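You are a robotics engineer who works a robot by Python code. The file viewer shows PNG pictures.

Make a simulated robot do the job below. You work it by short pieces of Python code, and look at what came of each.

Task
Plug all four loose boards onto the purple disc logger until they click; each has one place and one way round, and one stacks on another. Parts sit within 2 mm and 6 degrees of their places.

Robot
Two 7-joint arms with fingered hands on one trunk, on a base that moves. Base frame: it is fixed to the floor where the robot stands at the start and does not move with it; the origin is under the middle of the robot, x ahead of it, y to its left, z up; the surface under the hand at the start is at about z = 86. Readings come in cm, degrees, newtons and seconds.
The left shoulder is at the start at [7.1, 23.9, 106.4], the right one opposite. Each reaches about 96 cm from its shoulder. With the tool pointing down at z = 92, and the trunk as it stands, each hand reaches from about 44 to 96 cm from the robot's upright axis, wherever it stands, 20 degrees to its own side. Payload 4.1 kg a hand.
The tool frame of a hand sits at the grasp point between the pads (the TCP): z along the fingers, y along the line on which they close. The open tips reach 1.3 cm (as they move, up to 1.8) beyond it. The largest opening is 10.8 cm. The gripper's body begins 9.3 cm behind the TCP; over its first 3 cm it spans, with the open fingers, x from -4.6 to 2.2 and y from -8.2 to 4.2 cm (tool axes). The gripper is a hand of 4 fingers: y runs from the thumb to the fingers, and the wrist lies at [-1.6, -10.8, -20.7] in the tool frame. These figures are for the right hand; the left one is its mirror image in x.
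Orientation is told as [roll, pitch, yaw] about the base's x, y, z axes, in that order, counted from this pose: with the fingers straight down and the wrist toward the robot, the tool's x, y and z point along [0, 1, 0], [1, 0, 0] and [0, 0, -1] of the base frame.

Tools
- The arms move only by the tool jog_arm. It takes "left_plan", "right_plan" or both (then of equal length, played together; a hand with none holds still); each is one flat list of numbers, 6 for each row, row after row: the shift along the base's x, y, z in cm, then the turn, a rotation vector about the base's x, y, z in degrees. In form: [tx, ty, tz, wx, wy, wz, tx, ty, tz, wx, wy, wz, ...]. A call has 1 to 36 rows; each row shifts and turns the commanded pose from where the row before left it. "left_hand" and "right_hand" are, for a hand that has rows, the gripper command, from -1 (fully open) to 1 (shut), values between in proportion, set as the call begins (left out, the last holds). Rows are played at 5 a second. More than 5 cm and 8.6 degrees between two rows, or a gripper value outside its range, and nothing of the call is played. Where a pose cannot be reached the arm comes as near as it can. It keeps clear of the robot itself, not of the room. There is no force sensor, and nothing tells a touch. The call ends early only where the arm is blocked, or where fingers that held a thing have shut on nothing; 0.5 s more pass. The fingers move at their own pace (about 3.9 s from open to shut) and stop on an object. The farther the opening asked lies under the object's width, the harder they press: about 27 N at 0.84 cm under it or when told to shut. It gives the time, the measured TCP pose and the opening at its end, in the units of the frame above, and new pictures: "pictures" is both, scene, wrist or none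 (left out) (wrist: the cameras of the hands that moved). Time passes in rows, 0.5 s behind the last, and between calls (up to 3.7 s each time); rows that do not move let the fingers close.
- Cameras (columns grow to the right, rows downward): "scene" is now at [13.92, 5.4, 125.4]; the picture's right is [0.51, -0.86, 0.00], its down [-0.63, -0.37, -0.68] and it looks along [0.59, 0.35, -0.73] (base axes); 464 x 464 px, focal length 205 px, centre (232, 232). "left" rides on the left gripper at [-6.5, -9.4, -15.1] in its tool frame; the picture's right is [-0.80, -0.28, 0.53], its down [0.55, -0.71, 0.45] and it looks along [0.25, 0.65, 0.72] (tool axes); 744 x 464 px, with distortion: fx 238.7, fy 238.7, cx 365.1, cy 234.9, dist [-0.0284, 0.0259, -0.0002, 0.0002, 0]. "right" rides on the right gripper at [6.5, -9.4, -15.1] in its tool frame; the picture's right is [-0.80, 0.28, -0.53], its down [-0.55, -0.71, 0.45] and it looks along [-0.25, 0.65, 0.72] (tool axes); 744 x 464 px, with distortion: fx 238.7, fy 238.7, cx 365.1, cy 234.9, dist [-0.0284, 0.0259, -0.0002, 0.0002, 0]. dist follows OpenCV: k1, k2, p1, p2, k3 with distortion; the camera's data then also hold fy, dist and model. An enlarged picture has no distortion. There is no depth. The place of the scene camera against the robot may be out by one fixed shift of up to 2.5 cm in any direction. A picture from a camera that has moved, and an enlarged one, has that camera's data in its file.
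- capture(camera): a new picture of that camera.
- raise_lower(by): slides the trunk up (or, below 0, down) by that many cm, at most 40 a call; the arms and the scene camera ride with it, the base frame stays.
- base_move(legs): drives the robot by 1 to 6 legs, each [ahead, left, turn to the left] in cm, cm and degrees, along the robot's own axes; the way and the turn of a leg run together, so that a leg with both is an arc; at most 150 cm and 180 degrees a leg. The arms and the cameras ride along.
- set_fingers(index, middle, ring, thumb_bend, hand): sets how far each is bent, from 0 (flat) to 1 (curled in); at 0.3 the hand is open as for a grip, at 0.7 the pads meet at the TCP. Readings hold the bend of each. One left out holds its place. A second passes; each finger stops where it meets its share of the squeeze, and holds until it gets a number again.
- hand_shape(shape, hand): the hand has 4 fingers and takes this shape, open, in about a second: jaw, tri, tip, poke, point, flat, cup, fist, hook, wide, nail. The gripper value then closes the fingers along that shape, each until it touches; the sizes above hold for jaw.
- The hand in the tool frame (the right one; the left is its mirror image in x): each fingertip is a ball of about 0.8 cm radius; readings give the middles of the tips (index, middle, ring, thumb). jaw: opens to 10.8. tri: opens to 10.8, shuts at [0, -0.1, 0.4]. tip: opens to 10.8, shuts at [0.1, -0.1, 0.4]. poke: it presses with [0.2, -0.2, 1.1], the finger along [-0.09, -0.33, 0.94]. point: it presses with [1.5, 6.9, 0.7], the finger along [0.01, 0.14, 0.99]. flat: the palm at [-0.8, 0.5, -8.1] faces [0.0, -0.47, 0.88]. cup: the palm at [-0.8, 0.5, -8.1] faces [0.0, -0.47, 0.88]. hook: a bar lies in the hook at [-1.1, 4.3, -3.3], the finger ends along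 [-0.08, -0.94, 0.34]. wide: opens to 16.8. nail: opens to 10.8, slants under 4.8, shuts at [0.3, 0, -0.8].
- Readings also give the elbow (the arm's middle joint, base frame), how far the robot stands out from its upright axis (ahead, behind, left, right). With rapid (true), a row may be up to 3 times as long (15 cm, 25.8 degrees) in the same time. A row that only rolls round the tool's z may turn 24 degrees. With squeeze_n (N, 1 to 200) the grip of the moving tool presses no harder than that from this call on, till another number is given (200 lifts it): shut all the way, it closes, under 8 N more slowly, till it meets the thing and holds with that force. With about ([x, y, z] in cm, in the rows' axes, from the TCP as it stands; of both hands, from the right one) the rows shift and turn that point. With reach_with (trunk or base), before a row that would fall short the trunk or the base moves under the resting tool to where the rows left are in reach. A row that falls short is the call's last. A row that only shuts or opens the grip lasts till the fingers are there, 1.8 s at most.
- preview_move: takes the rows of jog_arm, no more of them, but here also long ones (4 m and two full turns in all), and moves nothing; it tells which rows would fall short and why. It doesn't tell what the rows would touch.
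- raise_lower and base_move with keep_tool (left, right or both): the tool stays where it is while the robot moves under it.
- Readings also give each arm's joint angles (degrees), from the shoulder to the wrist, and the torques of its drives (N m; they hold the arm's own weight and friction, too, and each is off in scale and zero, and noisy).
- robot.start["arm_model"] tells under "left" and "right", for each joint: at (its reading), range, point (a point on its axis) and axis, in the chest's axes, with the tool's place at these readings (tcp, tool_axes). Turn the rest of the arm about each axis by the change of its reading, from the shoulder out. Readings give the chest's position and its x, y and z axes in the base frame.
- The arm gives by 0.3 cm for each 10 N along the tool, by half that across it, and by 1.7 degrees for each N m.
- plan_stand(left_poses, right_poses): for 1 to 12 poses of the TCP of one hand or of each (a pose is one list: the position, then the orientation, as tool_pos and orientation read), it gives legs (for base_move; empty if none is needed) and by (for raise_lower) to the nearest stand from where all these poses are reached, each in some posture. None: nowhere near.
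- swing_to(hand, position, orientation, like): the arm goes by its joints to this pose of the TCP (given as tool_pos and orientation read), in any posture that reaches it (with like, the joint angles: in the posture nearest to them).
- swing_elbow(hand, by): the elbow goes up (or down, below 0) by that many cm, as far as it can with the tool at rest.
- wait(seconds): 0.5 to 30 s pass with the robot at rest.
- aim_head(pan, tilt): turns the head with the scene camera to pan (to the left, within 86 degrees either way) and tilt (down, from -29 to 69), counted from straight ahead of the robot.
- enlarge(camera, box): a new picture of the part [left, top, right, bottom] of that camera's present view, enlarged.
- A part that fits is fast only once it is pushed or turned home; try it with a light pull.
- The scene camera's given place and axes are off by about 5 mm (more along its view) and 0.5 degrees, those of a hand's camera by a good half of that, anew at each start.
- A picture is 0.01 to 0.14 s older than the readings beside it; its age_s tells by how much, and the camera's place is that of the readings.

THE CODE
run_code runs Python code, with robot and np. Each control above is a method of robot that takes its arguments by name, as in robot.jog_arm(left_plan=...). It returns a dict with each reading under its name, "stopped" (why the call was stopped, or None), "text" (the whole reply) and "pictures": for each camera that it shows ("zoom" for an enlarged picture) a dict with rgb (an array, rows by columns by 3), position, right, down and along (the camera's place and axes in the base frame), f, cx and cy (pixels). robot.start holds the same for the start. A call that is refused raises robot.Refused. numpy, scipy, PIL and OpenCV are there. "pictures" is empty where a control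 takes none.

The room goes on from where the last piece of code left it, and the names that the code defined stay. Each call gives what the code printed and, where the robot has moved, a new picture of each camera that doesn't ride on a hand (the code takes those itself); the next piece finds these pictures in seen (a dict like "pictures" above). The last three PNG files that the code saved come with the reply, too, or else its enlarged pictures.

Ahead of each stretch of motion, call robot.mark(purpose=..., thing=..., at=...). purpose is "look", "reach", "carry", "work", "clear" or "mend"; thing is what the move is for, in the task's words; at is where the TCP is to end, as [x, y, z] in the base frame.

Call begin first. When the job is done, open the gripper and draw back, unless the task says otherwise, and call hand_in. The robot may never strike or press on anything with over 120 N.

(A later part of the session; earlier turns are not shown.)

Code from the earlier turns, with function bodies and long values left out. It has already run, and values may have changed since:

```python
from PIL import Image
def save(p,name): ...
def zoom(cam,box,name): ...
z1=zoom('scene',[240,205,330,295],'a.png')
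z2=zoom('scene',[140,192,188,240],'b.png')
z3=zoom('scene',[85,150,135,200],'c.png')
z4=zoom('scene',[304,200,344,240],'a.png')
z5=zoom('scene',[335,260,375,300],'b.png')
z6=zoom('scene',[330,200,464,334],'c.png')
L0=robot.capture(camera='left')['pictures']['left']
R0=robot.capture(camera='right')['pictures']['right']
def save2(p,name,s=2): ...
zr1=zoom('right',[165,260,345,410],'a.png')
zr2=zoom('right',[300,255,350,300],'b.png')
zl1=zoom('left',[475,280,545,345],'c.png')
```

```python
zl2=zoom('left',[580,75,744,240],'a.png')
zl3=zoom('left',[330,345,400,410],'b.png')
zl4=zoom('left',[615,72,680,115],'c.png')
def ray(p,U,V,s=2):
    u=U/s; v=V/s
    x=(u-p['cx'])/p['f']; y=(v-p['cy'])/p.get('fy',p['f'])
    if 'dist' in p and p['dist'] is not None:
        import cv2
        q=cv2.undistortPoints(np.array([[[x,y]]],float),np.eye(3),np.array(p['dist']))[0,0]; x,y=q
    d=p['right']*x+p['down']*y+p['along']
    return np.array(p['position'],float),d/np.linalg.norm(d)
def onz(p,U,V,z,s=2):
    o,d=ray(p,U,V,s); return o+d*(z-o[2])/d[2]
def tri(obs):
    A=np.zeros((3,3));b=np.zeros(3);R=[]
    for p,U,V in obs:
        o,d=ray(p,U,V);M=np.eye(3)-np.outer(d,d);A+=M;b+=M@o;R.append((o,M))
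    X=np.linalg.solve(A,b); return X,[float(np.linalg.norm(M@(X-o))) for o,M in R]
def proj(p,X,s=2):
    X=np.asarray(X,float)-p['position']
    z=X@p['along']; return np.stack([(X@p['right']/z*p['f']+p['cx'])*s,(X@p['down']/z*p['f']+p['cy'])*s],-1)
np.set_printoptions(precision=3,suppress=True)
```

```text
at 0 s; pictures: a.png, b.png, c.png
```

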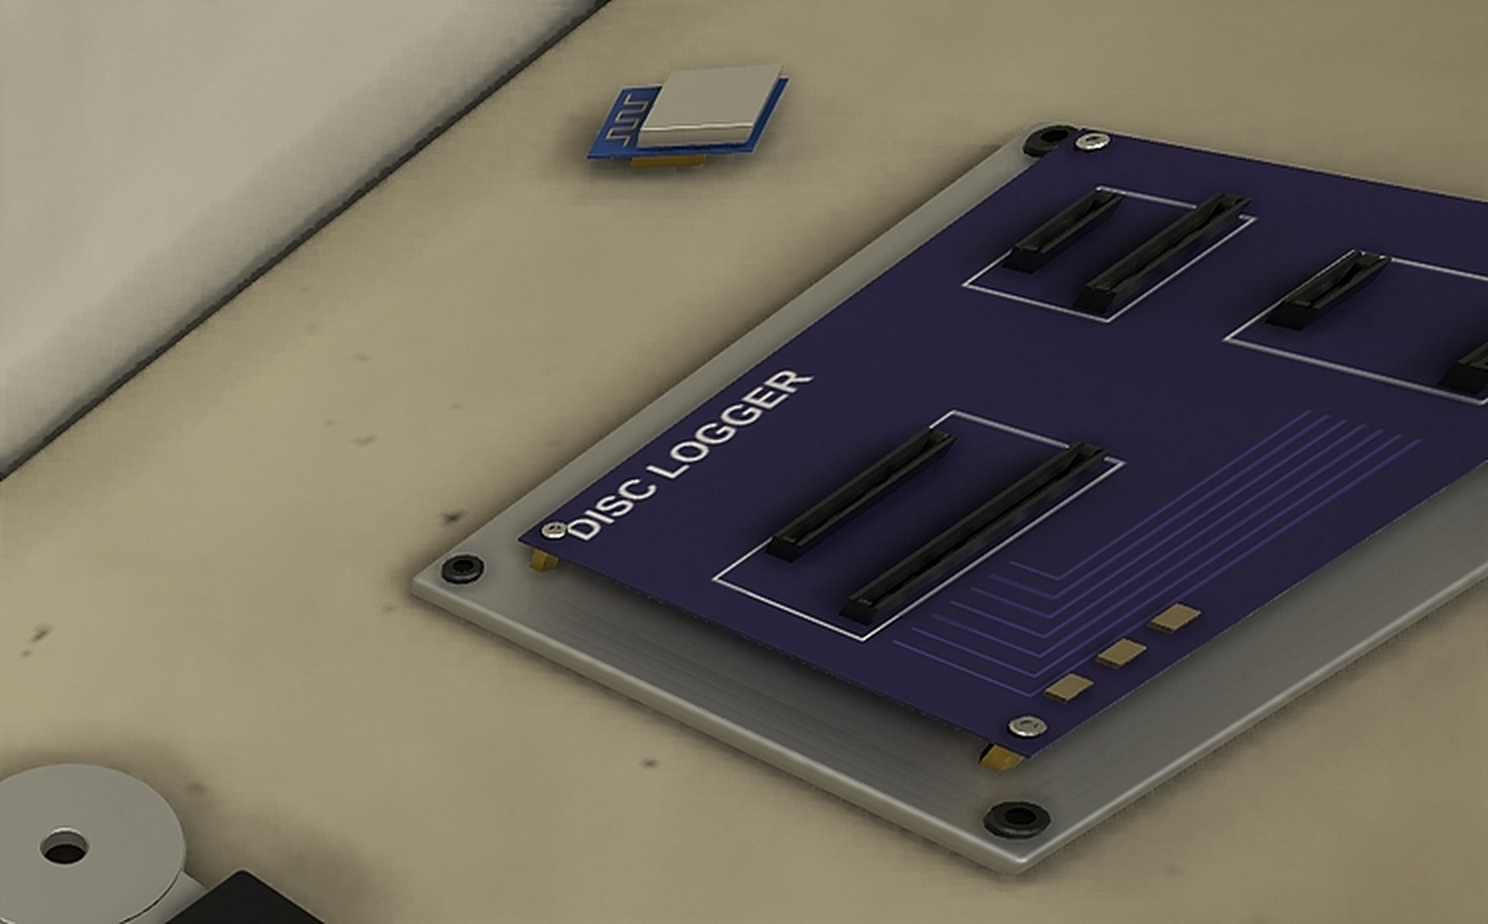

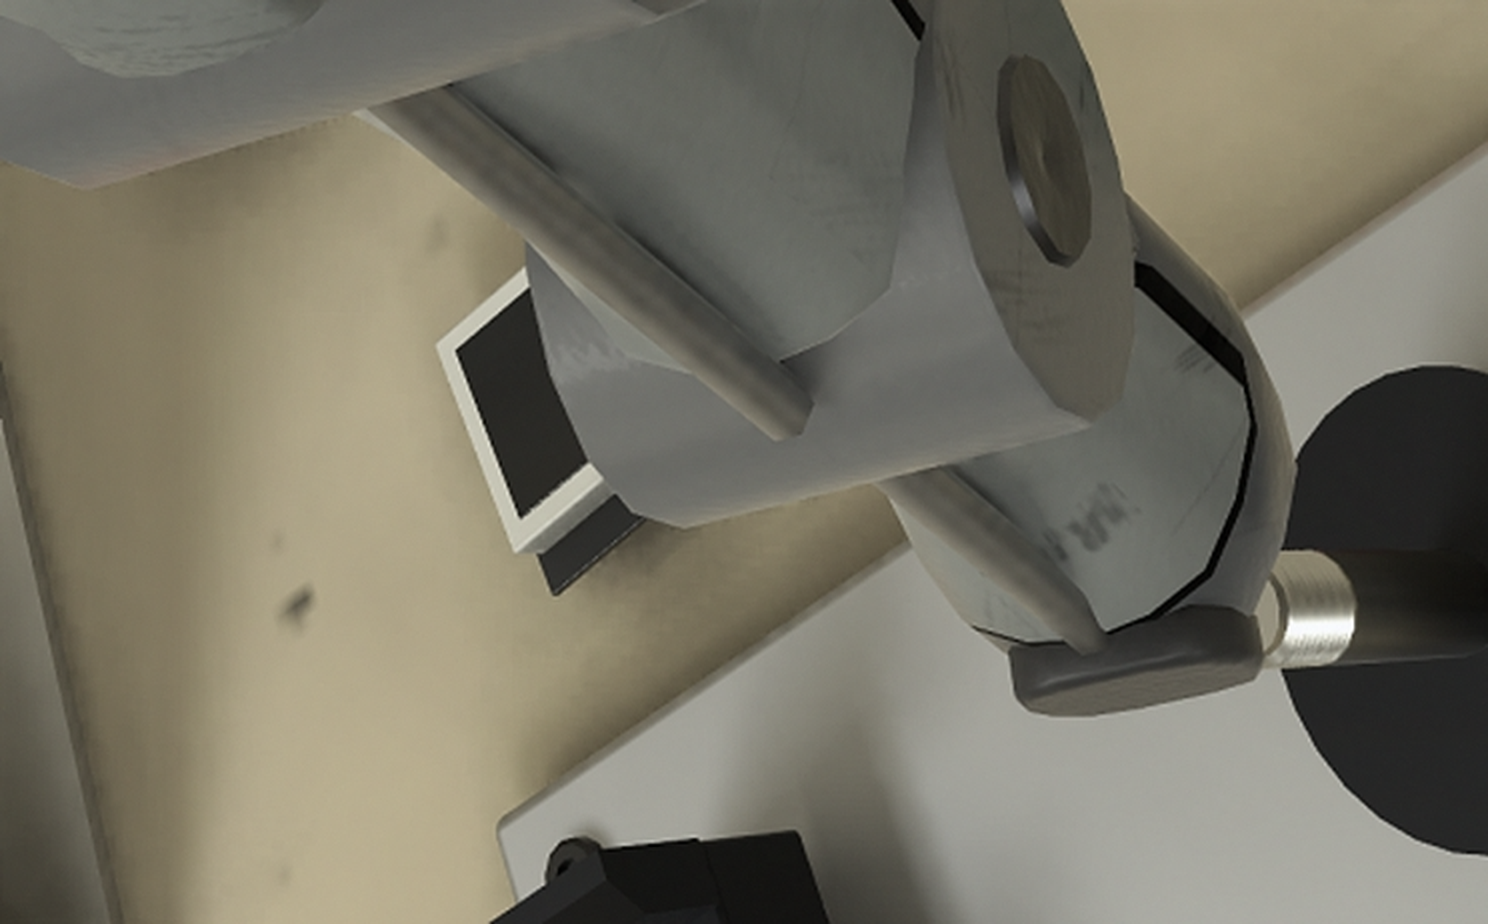

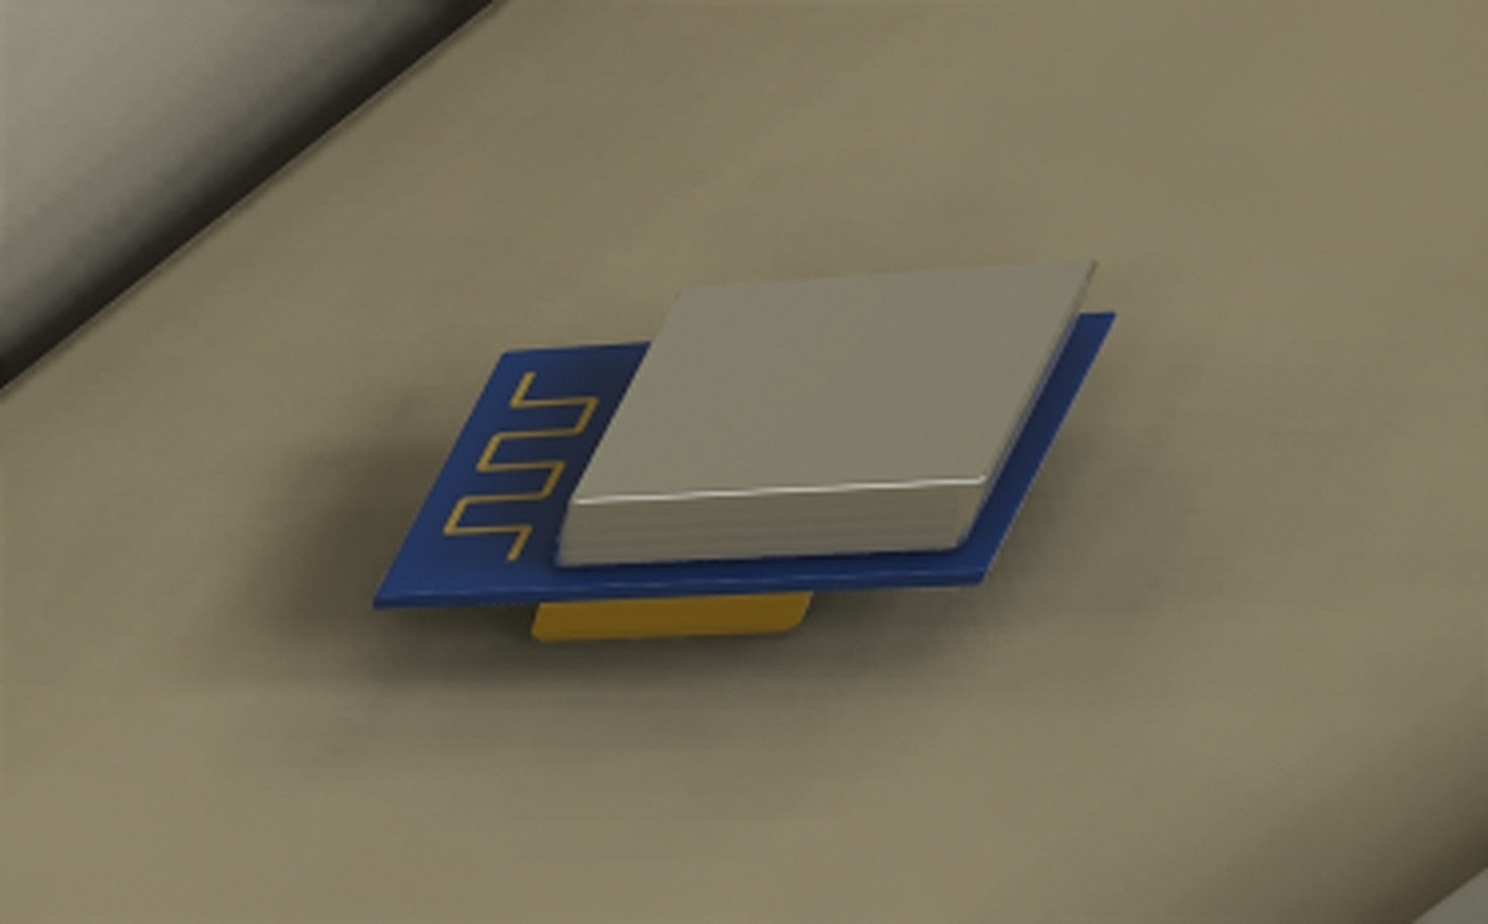

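```python
S={'A0':(226,264),'A1':(480,341),'A2':(447,435),'A3':(183,351),'B0':(645,316),'B1':(797,358),'B2':(779,443),'B3':(622,395),'C0':(619,457),'C1':(753,496),'C2':(724,633),'C3':(583,587),'t1':(297,163),'t2':(44,337)}
Rr={'A0':(577,288),'A1':(816,374),'A2':(761,496),'A3':(506,412),'B0':(968,333),'B1':(1079,375),'B2':(1046,472),'B3':(930,430),'C0':(913,503),'C1':(1014,537),'C2':(958,699),'C3':(849,666),'t1':(696,97),'t2':(364,336)}
Ll={'A0':(713,579),'A1':(953,411),'A2':(1124,463),'A3':(863,639),'B0':(963,286),'B1':(1099,187),'B2':(1256,218),'B3':(1108,321),'C0':(1225,339),'C3':(1483,402),'t1':(452,517),'t2':(650,763)}
for k in S:
    o=[(z1,*S[k]),(zr1,*Rr[k])]
    s=f"{k} SR {tri(o)}"
    if k in Ll: s+=f" LR {tri([(zr1,*Rr[k]),(zl2,*Ll[k])])}"
    print(s)
print('green')
for a,b in zip([(341,339),(693,452),(567,587),(204,466)],[(362,514),(831,194),(1070,430),(566,761)]):
    print(tri([(z2,*a),(zl1,*b)]), onz(zl1,*b,87))
print('spot',tri([(z2,717,461),(zl1,765,178)]))
print('blue')
for a,b,c in zip([(293,362),(523,361),(620,566),(381,569)],[(612,318),(861,323),(897,658),(640,662)],[(375,602),(502,352),(1116,313),(984,574)]):
    print(tri([(zr2,*b),(zl4,*c)]),tri([(z4,*a),(zr2,*b)]), onz(zr2,*b,87))
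```

```text
A0 SR (array([48.71 , 17.063, 87.737]), [0.2403687871687581, 0.24036878716875082]) LR (array([48.523, 16.787, 88.431]), [0.11809619975213595, 0.1180961997521327])
A1 SR (array([49.416, 10.773, 87.872]), [0.26147675358411293, 0.26147675358409916]) LR (array([49.22 , 10.581, 88.597]), [0.115685216867346, 0.11568521686736231])
A2 SR (array([46.28 , 10.402, 87.899]), [0.25137577680020007, 0.25137577680020234]) LR (array([46.107, 10.219, 88.616]), [0.14185831489746273, 0.1418583148974675])
A3 SR (array([45.563, 16.7  , 87.786]), [0.24704992801568865, 0.24704992801567552]) LR (array([45.406, 16.418, 88.484]), [0.14061664573510715, 0.14061664573513105])
B0 SR (array([52.171,  7.659, 87.925]), [0.26982971162173547, 0.2698297116217328]) LR (array([51.978,  7.502, 88.579]), [0.09398529328404498, 0.09398529328404691])
B1 SR (array([52.554,  4.195, 88.073]), [0.2594334129214238, 0.2594334129214105]) LR (array([52.357,  4.1  , 88.738]), [0.08397706915814675, 0.08397706915813953])
B2 SR (array([49.824,  3.864, 88.03 ]), [0.25272903864475693, 0.2527290386447576]) LR (array([49.607,  3.805, 88.811]), [0.10933830752339814, 0.10933830752338274])
B3 SR (array([49.436,  7.347, 87.971]), [0.2677825287406285, 0.2677825287406363]) LR (array([49.251,  7.199, 88.664]), [0.11416227967646339, 0.11416227967644561])
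C0 SR (array([47.662,  6.833, 87.927]), [0.26359813195892057, 0.2635981319589169]) LR (array([47.481,  6.704, 88.677]), [0.12297745295447735, 0.12297745295448086])
C1 SR (array([47.979,  3.943, 88.084]), [0.2591402253261667, 0.2591402253261716])
C2 SR (array([44.081,  3.476, 88.074]), [0.23479427412847453, 0.2347942741284793])
C3 SR (array([43.76 ,  6.387, 87.984]), [0.24022198045057505, 0.24022198045058274]) LR (array([43.6  ,  6.285, 88.763]), [0.15534013538976071, 0.1553401353897474])
t1 SR (array([55.17 , 17.663, 85.582]), [0.2918454593083882, 0.2918454593083832]) LR (array([54.94 , 17.339, 86.268]), [0.09216753858180489, 0.09216753858183126])
t2 SR (array([46.093, 20.604, 85.503]), [0.24938356110815157, 0.24938356110815002]) LR (array([45.912, 20.253, 86.222]), [0.16067120745336994, 0.16067120745335203])
green
(array([41.906, 47.061, 86.604]), [0.059902912878741964, 0.05990291287874448]) [41.87  47.023 87.   ]
(array([42.615, 40.704, 86.771]), [0.10127306534568883, 0.10127306534570152]) [42.653 40.683 87.   ]
(array([39.479, 40.285, 86.827]), [0.043777098896011564, 0.043777098896015554]) [39.488 40.286 87.   ]
(array([38.748, 46.65 , 86.68 ]), [0.02100466420269318, 0.02100466420271018]) [38.715 46.633 87.   ]
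spot (array([43.313, 41.081, 85.881]), [0.10809166935437464, 0.1080916693543888])
blue
(array([62.669,  6.511, 87.297]), [0.028996841065354124, 0.028996841065355765]) (array([62.871,  6.689, 86.724]), [0.29894333413482715, 0.29894333413482715]) [62.864  6.456 87.   ]
(array([64.087,  4.171, 87.371]), [0.010430268803829839, 0.010430268803832578]) (array([64.313,  4.309, 86.739]), [0.30341829541611076, 0.30341829541610155]) [64.314  4.079 87.   ]
(array([61.003,  2.373, 87.428]), [0.02122329148223542, 0.021223291482229022]) (array([61.185,  2.501, 86.834]), [0.30277670304793053, 0.30277670304793947]) [61.245  2.249 87.   ]
(array([59.577,  4.739, 87.41 ]), [0.02741637371247822, 0.02741637371249965]) (array([59.787,  4.866, 86.757]), [0.2870738613365265, 0.28707386133652607]) [59.802  4.645 87.   ]
at 0 s; pictures: none, as the robot has not moved
```

```python
zf1=zoom('scene',[300,50,400,150],'a.png')
zf2=zoom('scene',[35,10,135,110],'b.png')
zf3=zoom('right',[350,190,430,260],'c.png')
```

```text
at 0 s; pictures: a.png, b.png, c.png
```

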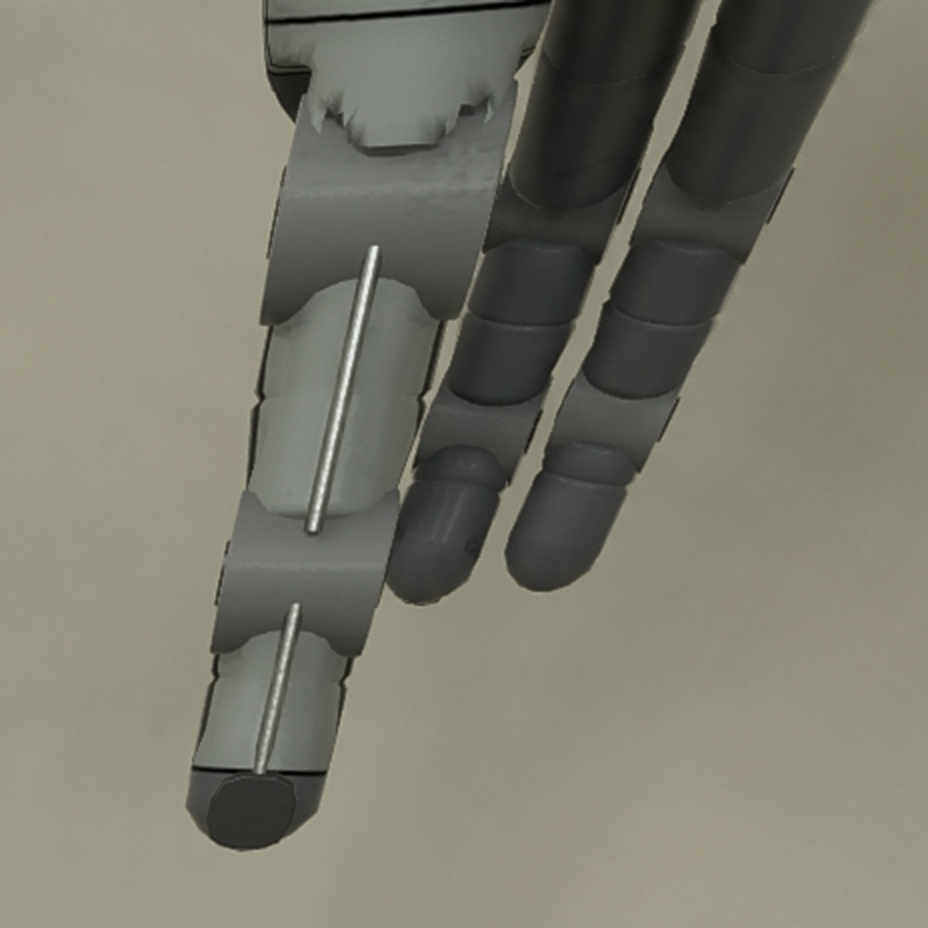

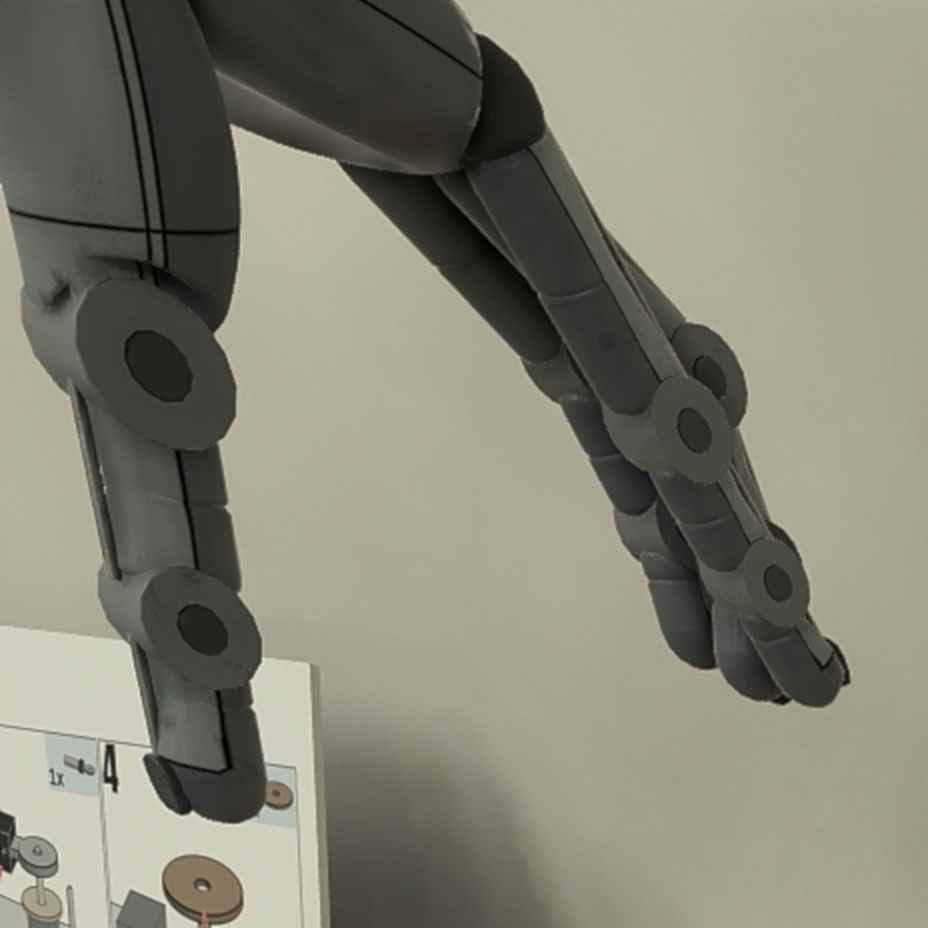

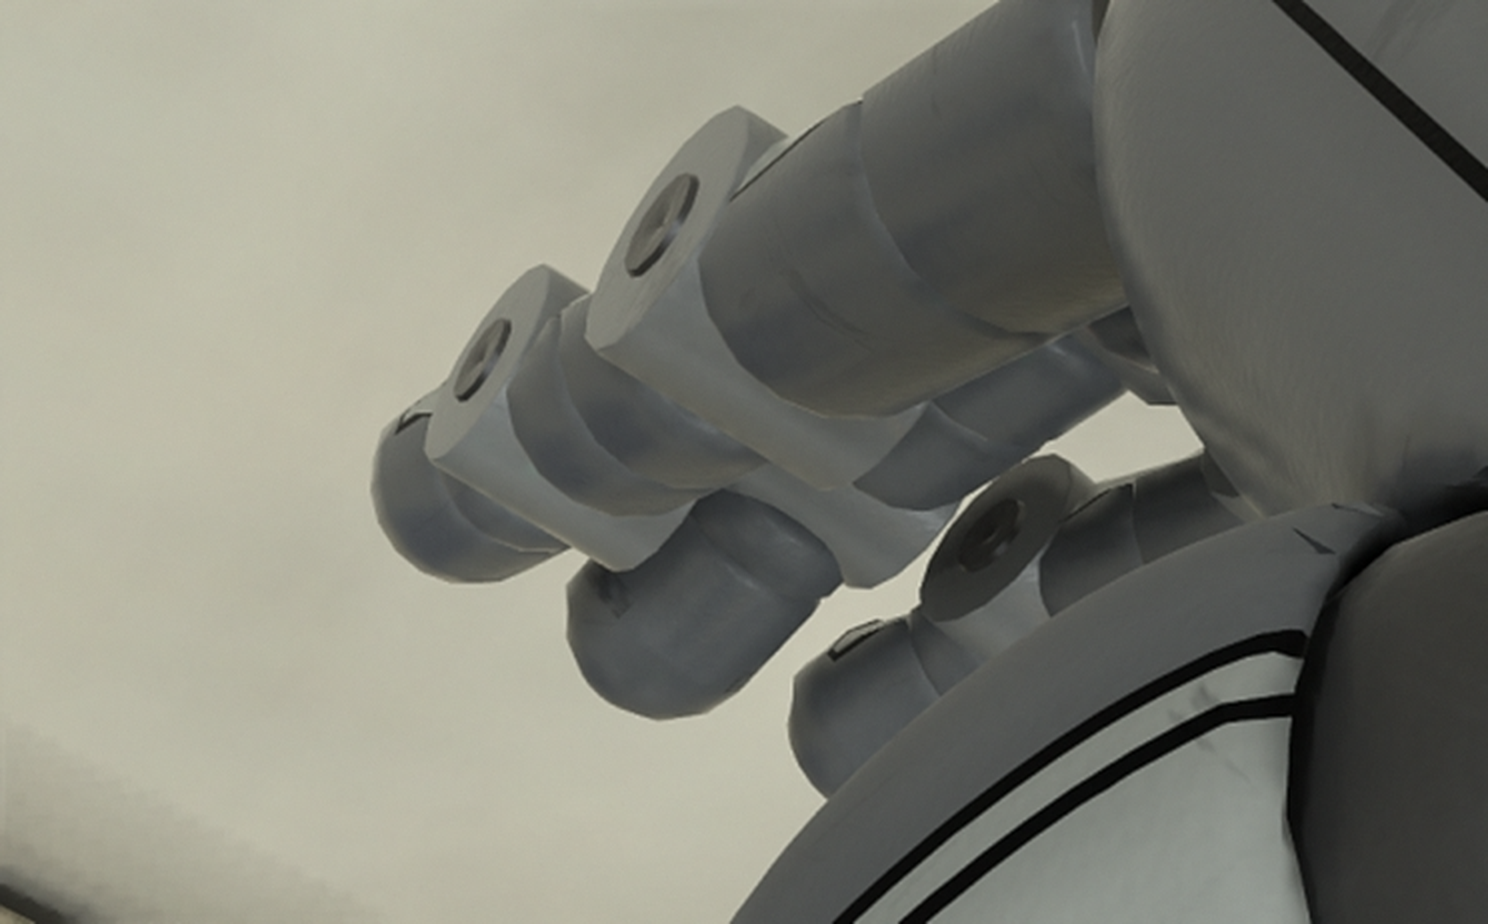

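```python
import cv2
S0=robot.start['pictures']['scene']
def ortho(p,x0,x1,y0,y1,z,ppc):
    xs=np.arange(x1,x0,-1/ppc); ys=np.arange(y1,y0,-1/ppc)
    X,Y=np.meshgrid(xs,ys,indexing='ij'); P=np.stack([X,Y,np.full_like(X,z)],-1)
    uv=proj(p,P,1)-0.5
    return cv2.remap(p['rgb'],uv[...,0].astype(np.float32),uv[...,1].astype(np.float32),cv2.INTER_CUBIC)
zA=robot.enlarge(camera='scene',box=[0,70,240,310])['pictures']['zoom']; zB=robot.enlarge(camera='scene',box=[220,160,464,404])['pictures']['zoom']
a=ortho(zA,20,80,-40,110,86,10); b=ortho(zB,20,80,-40,110,86,10)
im=np.where(a.sum(-1,keepdims=True)>0,a,b).copy()
for y in range(-40,110,10):
    cv2.line(im,((110-y)*10,0),((110-y)*10,600),(255,255,0),1); cv2.putText(im,str(y),((110-y)*10+2,12),0,0.45,(255,0,0),1)
for x in range(20,80,10):
    cv2.line(im,(0,(80-x)*10),(1500,(80-x)*10),(255,255,0),1); cv2.putText(im,str(x),(2,(80-x)*10-2),0,0.45,(255,0,0),1)
Image.fromarray(im).save('a.png')
print('stud top',tri([(z3,197,535),(L0,806,775)]))
print('pin top',tri([(z3,499,741),(L0,864,743)]))
print('disp top corners',tri([(z3,325,489),(zl3,436,346)]))
for q in [(325,489),(526,532),(412,617)]: print(onz(z3,*q,87.4))
for q in [(436,346),(514,552)]: print(onz(zl3,*q,87.5))
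print(onz(zl3,555,595,86.8),onz(z3,555,569,86.7),onz(z3,418,668,86.7))
print('red',[onz(z5,*q,86.9) for q in [(286,266),(264,616),(630,737)]])
```

```text
stud top (array([36.435, 61.498, 94.996]), [0.049197157317574854, 0.049197157317566964])
pin top (array([37.085, 57.309, 92.537]), [0.07320291946336058, 0.07320291946337307])
disp top corners (array([44.985, 76.684, 86.416]), [0.08347257104375905, 0.08347257104376042])
[44.275 74.851 87.4  ]
[45.228 70.471 87.4  ]
[42.42  69.878 87.4  ]
[44.587 75.974 87.5  ]
[41.724 75.409 87.5  ]
[41.173 75.372 86.8  ] [45.275 70.175 86.7  ] [41.975 69.594 86.7  ]
red [array([47.749, -3.686, 86.9  ]), array([43.837, -4.178, 86.9  ]), array([44.253, -7.129, 86.9  ])]
at 0 s; pictures: a.png
```

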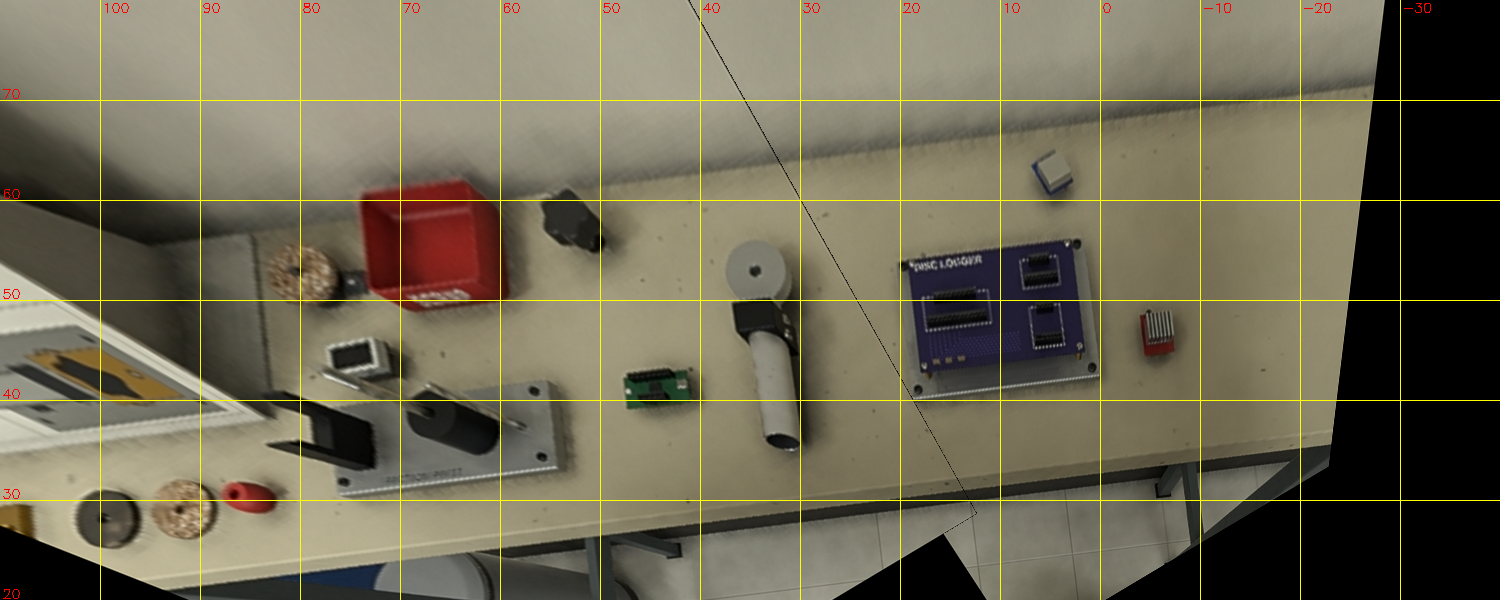

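```python
zw1=zoom('right',[410,290,590,464],'a.png')
zw2=zoom('scene',[320,320,464,464],'b.png')
zw3=zoom('scene',[0,50,160,210],'c.png')
```

```text
at 0 s; pictures: a.png, b.png, c.png
```

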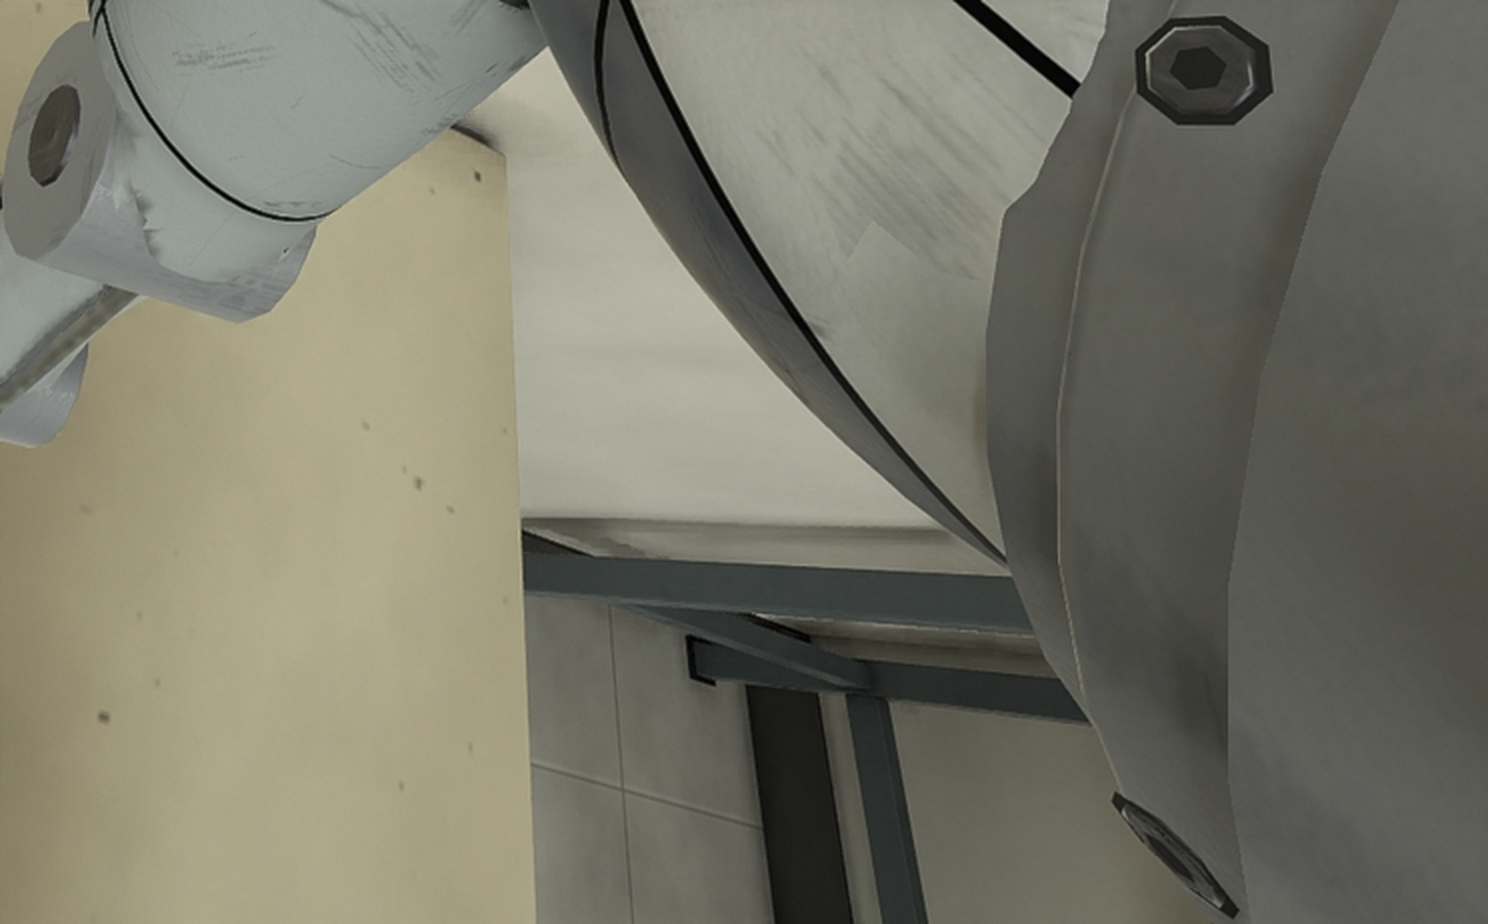

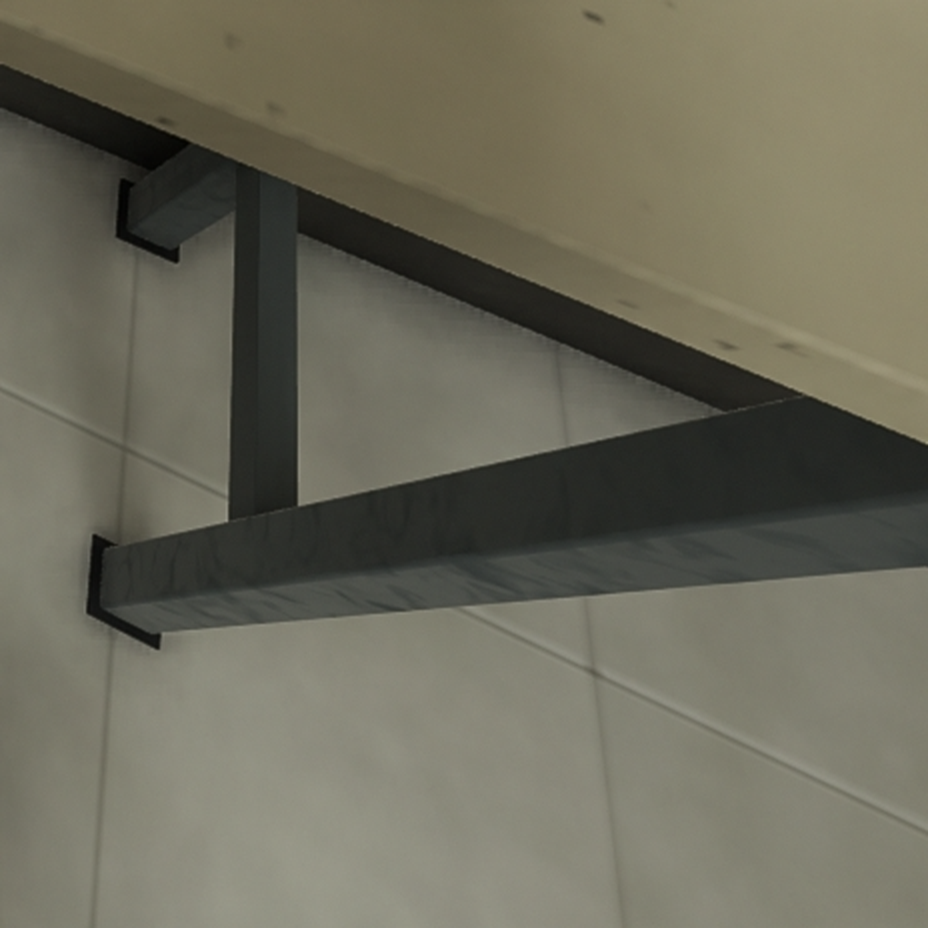

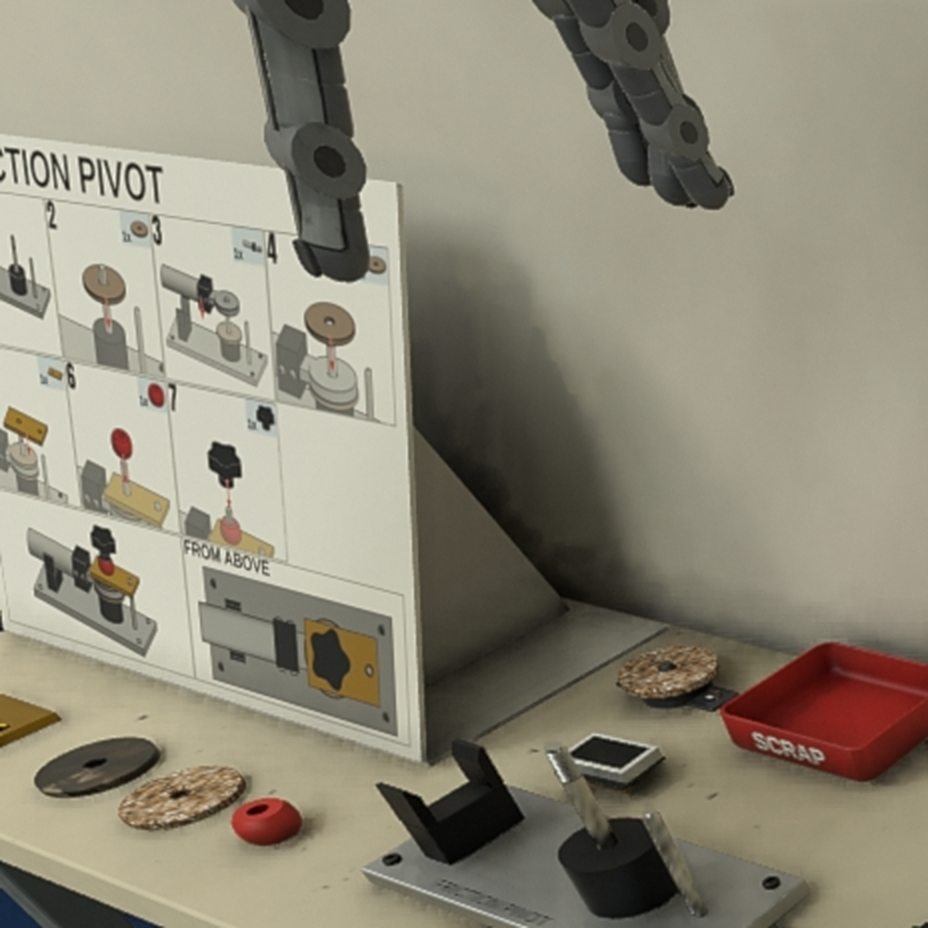

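```python
th=np.radians(6.5); nw=np.array([np.cos(th),np.sin(th),0])
for q in [(0,107),(300,234),(725,410)]:
    X=onz(zw2,*q,0); print('skirt floor',X,X@nw)
for q in [(117,236),(179,263),(87,612),(160,649)]:
    X=onz(zw2,*q,0); print('feet',X,X@nw)
for q in [(30,20),(570,245),(920,388)]:
    X=onz(zw2,*q,86); print('front edge',X,X@nw)
for q in [(0,80),(464,195),(927,309)]:
    X=onz(z6,*q,86); print('back edge',X,X@nw)
for q in [(770,2),(1487,358)]:
    X=onz(zr2,*q,86); print('back edge R',X,X@nw)
for q in [(452,128),(504,155)]:
    X=onz(zw1,*q,86); print('back edge R',X,X@nw)
for q in [(525,548),(770,632)]:
    X=onz(zw1,*q,0); print('skirt R',X,X@nw)
print('blue',np.array([62.05,4.36,0])@nw)
print('stand',onz(zw3,427,762,86))
for z in (105,110,115,120): print(onz(zw3,400,183,z))

from scipy.spatial.transform import Rotation as Rot
from scipy.optimize import least_squares
AM=robot.start['arm_model']
R0t=np.array([[0,1,0],[1,0,0],[0,0,-1.]]).T
def ori2R(o): return Rot.from_euler('xyz',o,degrees=True).as_matrix()@R0t
def R2ori(R): return Rot.from_matrix(R@R0t.T).as_euler('xyz',degrees=True)
def rodr(a,t):
    K=np.array([[0,-a[2],a[1]],[a[2],0,-a[0]],[-a[1],a[0],0]]); return np.eye(3)+np.sin(t)*K+(1-np.cos(t))*K@K
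def fk(h,q,chest=(0.28,0.19,106.31)):
    m=AM[h]; R=np.eye(3); t=np.zeros(3); pts=[]; axs=[]
    for i in range(7):
        a=np.array(m['axis'][i]);a=a/np.linalg.norm(a); p=np.array(m['point'][i]); pts.append(R@p+t); axs.append(R@a)
        Ri=rodr(a,np.radians(q[i]-m['at'][i])); ti=p-Ri@p
        t=R@ti+t; R=R@Ri
    C=np.array(robot.start['chest axes']).T
    return C@(R@np.array(m['tcp'])+t)+chest, C@R@np.array(m['tool_axes']).T, np.array(pts)@C.T+chest, np.array(axs)@C.T
for h in ('left','right'): print(fk(h,AM[h]['at'])[:3])
```

```text
skirt floor [ 70.856 -18.742   0.   ] 68.27890462983616
skirt floor [ 73.755 -42.639   0.   ] 68.45437877954086
skirt floor [ 77.628 -72.167   0.   ] 68.9597512601194
feet [ 65.824 -29.646   0.   ] 62.04464817433007
feet [ 66.418 -34.405   0.   ] 62.096484391408964
feet [ 40.549 -32.683   0.   ] 36.58823858167056
feet [ 41.171 -37.485   0.   ] 36.662873708791246
front edge [34.602 -2.32  86.   ] 34.116407650273324
front edge [ 36.038 -15.734  86.   ] 34.02538245983434
front edge [ 36.894 -23.075  86.   ] 34.04483351679027
back edge [67.309  4.124 86.   ] 67.34304952491611
back edge [ 69.616 -12.86   86.   ] 67.71267962400003
back edge [ 71.633 -27.387  86.   ] 68.07187801325013
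back edge R [67.7    6.296 86.   ] 67.97748589690605
back edge R [68.802 -3.102 86.   ] 68.00844328608682
back edge R [ 71.969 -30.601  86.   ] 68.04225415680246
back edge R [ 72.349 -34.405  86.   ] 67.98892450569211
skirt R [  85.783 -135.6      0.   ] 69.88131022923568
skirt R [  91.946 -184.895    0.   ] 70.42437256526725
blue 62.144699656760324
stand [38.299 83.085 86.   ]
[ 71.195 122.456 105.   ]
[ 57.157  93.766 110.   ]
[ 43.119  65.076 115.   ]
[ 29.081  36.386 120.   ]
(array([ 40.202,  51.535, 117.086]), array([[-0.   ,  1.   ,  0.002],
       [ 1.   ,  0.   ,  0.001],
       [ 0.001,  0.002, -1.   ]]), array([[  6.97 ,  16.51 , 106.343],
       [  7.02 ,  23.87 , 106.336],
       [  7.093,  35.332, 107.089],
       [  9.055,  61.902, 111.413],
       [ 15.241,  59.162, 120.111],
       [ 29.332,  53.123, 137.764],
       [ 32.659,  53.133, 133.375]]))
(array([ 47.639,   8.183, 116.104]), array([[ 0.   ,  1.   ,  0.002],
       [ 1.   , -0.   ,  0.001],
       [ 0.001,  0.002, -1.   ]]), array([[  6.97 , -16.62 , 106.339],
       [  8.929, -23.053, 109.328],
       [ 18.865, -24.61 , 114.863],
       [ 41.946, -25.268, 128.838],
       [ 43.79 , -15.547, 133.7  ],
       [ 36.789,   6.54 , 136.78 ],
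       [ 40.106,   6.54 , 132.39 ]]))
at 0 s; pictures: none, as the robot has not moved
```

```python
def legs(p0,y0,way):
    rows=[];p=np.array(p0,float);y=y0
    for q,yy in way:
        q=np.array(q,float); n=max(1,int(np.ceil(abs(yy-y)/90.01)))
        for i in range(n): rows+=list((q-p)/n)+[0,0,(yy-y)/n]
        p=q;y=yy
    return [float(v) for v in rows]
Lp=robot.start['left_tool_pos'];Rp=robot.start['right_tool_pos']
def pv(h,way,p0=None,y0=0):
    r=robot.preview_move(**{h+'_plan':legs(p0 if p0 is not None else (Lp if h=='left' else Rp),y0,way)}); print(h,[(tuple(a),b) for a,b in way]); print(r['text']); print(); return r
r=pv('left',[((40.6,43.6,95),96.5),((40.6,43.6,87.4),96.5),((40.6,43.6,96),96.5),((47.3,13.6,96),-83.5),((47.3,13.6,89.6),-83.5)])
print(r.keys())
r=pv('left',[((40.6,43.6,95),-173.5),((40.6,43.6,87.4),-173.5),((40.6,43.6,96),-173.5),((47.3,13.6,96),6.5),((47.3,13.6,89.6),6.5)])
r=pv('left',[((43.3,73,100),100),((43.3,73,87.8),100),((43.3,73,100),100),((47.3,13.6,100),96.5),((47.3,13.6,91),96.5)])
r=pv('left',[((43.3,73,100),10),((43.3,73,87.8),10),((43.3,73,100),10),((47.3,13.6,100),6.5),((47.3,13.6,91),6.5)])
r=pv('right',[((46,-5.4,95),97),((46,-5.4,88),97),((46,-5.4,95),97),((45.8,5.1,95),96.5),((45.8,5.1,90),96.5)])
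r=pv('right',[((62,4.4,95),31),((62,4.4,87.4),31),((62,4.4,95),31),((51,5.7,95),-83.5),((51,5.7,89.6),-83.5)])
```

```text
left [((40.6, 43.6, 95), 96.5), ((40.6, 43.6, 87.4), 96.5), ((40.6, 43.6, 96), 96.5), ((47.3, 13.6, 96), -83.5), ((47.3, 13.6, 89.6), -83.5)]
left hand would fall short: row 5, 6, 7 (row 5: joint 4 at its end (1 is at the shoulder); short by 13.3 cm and 78.0 degrees; another posture of the arm reaches the last pose; with reach_with the robot looks for a place from which the rows are in reach)
left fingertips at the last pose, as now bent (base frame): [[46.9, 7.2, 89.3], [48.8, 7.3, 89.3], [50.6, 7.5, 89.7], [47.1, 19.5, 89.5]]

dict_keys(['stopped', 'text', 'left hand would fall short', 'left fingertips at the last pose, as now bent (base frame)', 'pictures'])
left [((40.6, 43.6, 95), -173.5), ((40.6, 43.6, 87.4), -173.5), ((40.6, 43.6, 96), -173.5), ((47.3, 13.6, 96), 6.5), ((47.3, 13.6, 89.6), 6.5)]
left hand would fall short: row 6, 7 (row 6: joint 1, 4 at its end (1 is at the shoulder); short by 7.8 cm and 46.0 degrees; another posture of the arm reaches the last pose; with reach_with the robot looks for a place from which the rows are in reach)
left fingertips at the last pose, as now bent (base frame): [[53.3, 13.2, 89.3], [53.2, 15.1, 89.3], [52.9, 16.9, 89.7], [41.0, 13.4, 89.5]]

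left [((43.3, 73, 100), 100), ((43.3, 73, 87.8), 100), ((43.3, 73, 100), 100), ((47.3, 13.6, 100), 96.5), ((47.3, 13.6, 91), 96.5)]
left hand would fall short: row 5, 6 (row 5: the arm would meet the other arm; short by 12.4 cm and 1.0 degrees; the last pose is in reach with the trunk moved by 5.0 cm; with reach_with the robot looks for a place from which the rows are in reach)
left fingertips at the last pose, as now bent (base frame): [[47.3, 19.5, 90.7], [45.4, 19.4, 90.7], [43.6, 19.2, 91.1], [47.1, 7.2, 90.9]]

left [((43.3, 73, 100), 10), ((43.3, 73, 87.8), 10), ((43.3, 73, 100), 10), ((47.3, 13.6, 100), 6.5), ((47.3, 13.6, 91), 6.5)]
left hand would fall short: row 4, 5 (row 4: joint 1, 4 at its end (1 is at the shoulder); short by 22.1 cm and 1.0 degrees; another posture of the arm reaches the last pose; with reach_with the robot looks for a place from which the rows are in reach)
left fingertips at the last pose, as now bent (base frame): [[53.3, 13.2, 90.7], [53.1, 15.1, 90.7], [52.9, 16.9, 91.1], [41.0, 13.4, 90.9]]

right [((46, -5.4, 95), 97), ((46, -5.4, 88), 97), ((46, -5.4, 95), 97), ((45.8, 5.1, 95), 96.5), ((45.8, 5.1, 90), 96.5)]
right hand would fall short: row 2, 3, 4, 5, 6 (row 2: joint 7 at its end (1 is at the shoulder); short by 6.7 cm and 25.0 degrees; another posture of the arm reaches the last pose; with reach_with the robot looks for a place from which the rows are in reach)
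right fingertips at the last pose, as now bent (base frame): [[44.1, 10.8, 89.7], [46.0, 11.2, 89.7], [47.8, 11.4, 90.1], [47.1, -1.1, 89.9]]

right [((62, 4.4, 95), 31), ((62, 4.4, 87.4), 31), ((62, 4.4, 95), 31), ((51, 5.7, 95), -83.5), ((51, 5.7, 89.6), -83.5)]
every row is in reach
right fingertips at the last pose, as now bent (base frame): [[52.5, -0.5, 89.3], [50.6, -0.8, 89.3], [48.8, -1.0, 89.7], [49.5, 11.5, 89.5]]
at 0 s; pictures: scene
```

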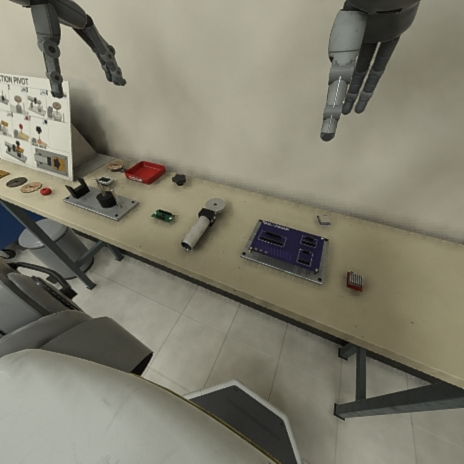

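```python
RNG=np.array(AM['left']['range'])
CH0=np.array([0.28,0.19,106.31])
def jac(h,q,ch):
    p,R,pts,axs=fk(h,q,ch)
    J=np.vstack([np.cross(axs,p-pts).T,axs.T*20]); return p,R,J,pts
def ik(h,q0,P,Rt,ch,iters=30,null=0.0):
    q=np.array(q0,float)
    for i in range(iters):
        p,R,J,pts=jac(h,q,ch)
        e=np.r_[P-p,Rot.from_matrix(Rt@R.T).as_rotvec()*20]
        if np.linalg.norm(e)<0.01 and (null==0 or i>2): break
        Jp=J.T@np.linalg.inv(J@J.T+0.5*np.eye(6))
        dq=np.degrees(Jp@e)
        if null and i<2:
            g=np.exp(-(q-RNG[:,0])/12)-np.exp(-(RNG[:,1]-q)/12)
            n=np.linalg.svd(J)[2][-1]; dq+=n*np.clip(null*(n@g),-4,4)
        m=np.abs(dq).max()
        if m>25: dq*=25/m
        q+=dq
    return q,np.linalg.norm(e),pts
def margin(q): return np.minimum(q-RNG[:,0],RNG[:,1]-q).min()
def follow(h,q0,p0,y0,way,ch0=CH0,null=30,verbose=True):
    q=np.array(q0,float);p=np.array(p0,float);y=y0;ch=np.array(ch0,float);worst=999;out=[]
    for w in way:
        P=np.array(w[0],float);Y=w[1];C=np.array(w[2],float) if len(w)>2 else ch
        n=int(max(np.linalg.norm(P-p)/3,abs(Y-y)/6,np.linalg.norm(C-ch)/3,1))+1; mm=999
        for i in range(1,n+1):
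            s=i/n; q,e,pts=ik(h,q,p+(P-p)*s,ori2R([0,0,y+(Y-y)*s]),ch+(C-ch)*s,null=null)
            mm=min(mm,margin(q) if e<0.1 else -99)
        p,y,ch=P,Y,C; worst=min(worst,mm); out.append(round(margin(q)))
        if verbose: print('  ',P,Y,np.round(q),'m',round(mm),'elbow',np.round(pts[3]))
    return q,worst,out
qL=AM['left']['at'];qR=AM['right']['at']
import time;t0=time.time()
for dx in (0,-12):
  for dz in (0,12,24,35):
    C=CH0+[dx,0,dz]
    a=follow('left',qL,Lp,0,[((40.6,43.6,95),96.5,C),((40.6,43.6,87.4),96.5),((44,28,96),6.5),((47.3,13.6,96),-83.5),((47.3,13.6,89.6),-83.5)],verbose=False)
    b=follow('left',qL,Lp,0,[((40.6,43.6,95),-173.5,C),((40.6,43.6,87.4),-173.5),((44,28,96),-83.5),((47.3,13.6,96),6.5),((47.3,13.6,89.6),6.5)],verbose=False)
    c=follow('left',qL,Lp,0,[((43.3,73,100),100,C),((43.3,73,87.8),100),((47.3,13.6,100),96.5),((47.3,13.6,91),96.5)],verbose=False)
    d=follow('left',qL,Lp,0,[((43.3,73,100),10,C),((43.3,73,87.8),10),((47.3,13.6,100),6.5),((47.3,13.6,91),6.5)],verbose=False)
    e=follow('right',qR,Rp,0,[((46,-5.4,95),97,C),((46,-5.4,88),97),((45.8,5.1,90),96.5)],verbose=False)
    e2=follow('right',qR,Rp,0,[((46,-5.4,95),-83,C),((46,-5.4,88),-83),((45.8,5.1,90),-83.5)],verbose=False)
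    f=follow('right',qR,Rp,0,[((62,4.4,95),31,C),((62,4.4,87.4),31),((51,5.7,95),-83.5),((51,5.7,89.6),-83.5)],verbose=False)
    print(dx,dz,'gLong',a[1:],'gNarrow',b[1:],'dLong',c[1:],'dNar',d[1:],'red+',e[1:],'red-',e2[1:],'blue',f[1:])
print(time.time()-t0)
```

```text
0 0 gLong (np.float64(-10.138929612360243), [3, 2, -9, 5, 1]) gNarrow (np.float64(-6.428052885326878), [13, 10, 18, -3, -6]) dLong (np.float64(-24.67995565353999), [16, 29, -22, -25]) dNar (np.float64(-5.3792761811130845), [37, 41, -1, -5]) red+ (np.float64(-38.056210706102036), [-34, -38, -28]) red- (np.float64(9.814711725071007), [26, 30, 25]) blue (np.float64(15.475390101282457), [37, 42, 19, 24])
0 12 gLong (np.float64(-7.1845896737692385), [2, -7, -6, -4, -7]) gNarrow (np.float64(-59.26982798888005), [6, -3, 12, -59, -56]) dLong (np.float64(-29.940167834851422), [31, 2, -26, -30]) dNar (np.float64(-10.433694742931209), [43, 45, -8, -4]) red+ (np.float64(-47.31686815931806), [-42, -47, -34]) red- (np.float64(10.185794410516579), [31, 29, 27]) blue (np.float64(16.073399940947326), [45, 43, 21, 26])
0 24 gLong (np.float64(-32.882521549524), [-11, -20, -7, -27, -33]) gNarrow (np.float64(1.2400450756168198), [16, 25, 12, 4, 12]) dLong (np.float64(-29.45645721105427), [27, 34, -29, -29]) dNar (np.float64(-0.8718961535614511), [45, 51, -1, 12]) red+ (np.float64(-57.766108356008345), [-52, -58, -43]) red- (np.float64(10.555224372800936), [30, 28, 25]) blue (np.float64(16.665799967405633), [39, 33, 21, 25])
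0 35 gLong (np.float64(-40.038302757409014), [-23, -34, -22, -38, -40]) gNarrow (np.float64(14.792324718248565), [21, 29, 22, 21, 30]) dLong (np.float64(-19.150360168420235), [29, 40, -19, -10]) dNar (np.float64(14.617640867148666), [51, 57, 18, 30]) red+ (np.float64(-71.34491932531964), [-65, -71, -56]) red- (np.float64(10.892215502348819), [28, 29, 20]) blue (np.float64(15.90712076466501), [31, 26, 20, 19])
-12 0 gLong (np.float64(-9.185918998602375), [4, 2, 10, -7, -9]) gNarrow (np.float64(-11.161428832316005), [-3, -6, 7, -8, -11]) dLong (np.float64(-30.07052370343186), [9, 2, -28, -30]) dNar (np.float64(-63.86787161227207), [24, 9, -49, -64]) red+ (np.float64(-55.15206051708583), [-51, -55, -48]) red- (np.float64(10.301927047312887), [22, 27, 20]) blue (np.float64(12.237211424735023), [14, 16, 12, 17])
-12 12 gLong (np.float64(-17.12524517172278), [-1, -7, 2, -14, -17]) gNarrow (np.float64(-63.75983983375207), [-8, -15, -3, -63, -63]) dLong (np.float64(-34.60508312179371), [2, -14, -31, -35]) dNar (np.float64(11.01876208947229), [56, 60, 13, 16]) red+ (np.float64(-63.69333929785668), [-58, -64, -55]) red- (np.float64(10.673611078451898), [27, 30, 23]) blue (np.float64(15.181725055245138), [17, 19, 15, 20])
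-12 24 gLong (np.float64(-25.09307699520484), [-11, -19, -9, -21, -24]) gNarrow (np.float64(12.299177155221429), [16, 24, 35, 22, 28]) dLong (np.float64(-41.45319703800115), [-14, -33, -36, -41]) dNar (np.float64(14.802890928886555), [61, 71, 15, 27]) red+ (np.float64(-74.81804738371576), [-68, -75, -65]) red- (np.float64(11.04391551734696), [30, 31, 24]) blue (np.float64(14.785031122447407), [18, 15, 17, 20])
-12 35 gLong (np.float64(-51.34668732870753), [-23, -32, -22, -45, -47]) gNarrow (np.float64(15.50757495697114), [20, 20, 45, 35, 43]) dLong (-99, [-31, -63, -43, -50]) dNar (np.float64(16.142585182926055), [69, 53, 25, 39]) red+ (np.float64(-88.80227628815629), [-80, -89, -79]) red- (np.float64(11.381951491858459), [32, 30, 16]) blue (-99, [11, -8, 14, 0])
2.2306315898895264
at 0 s; pictures: none, as the robot has not moved
```

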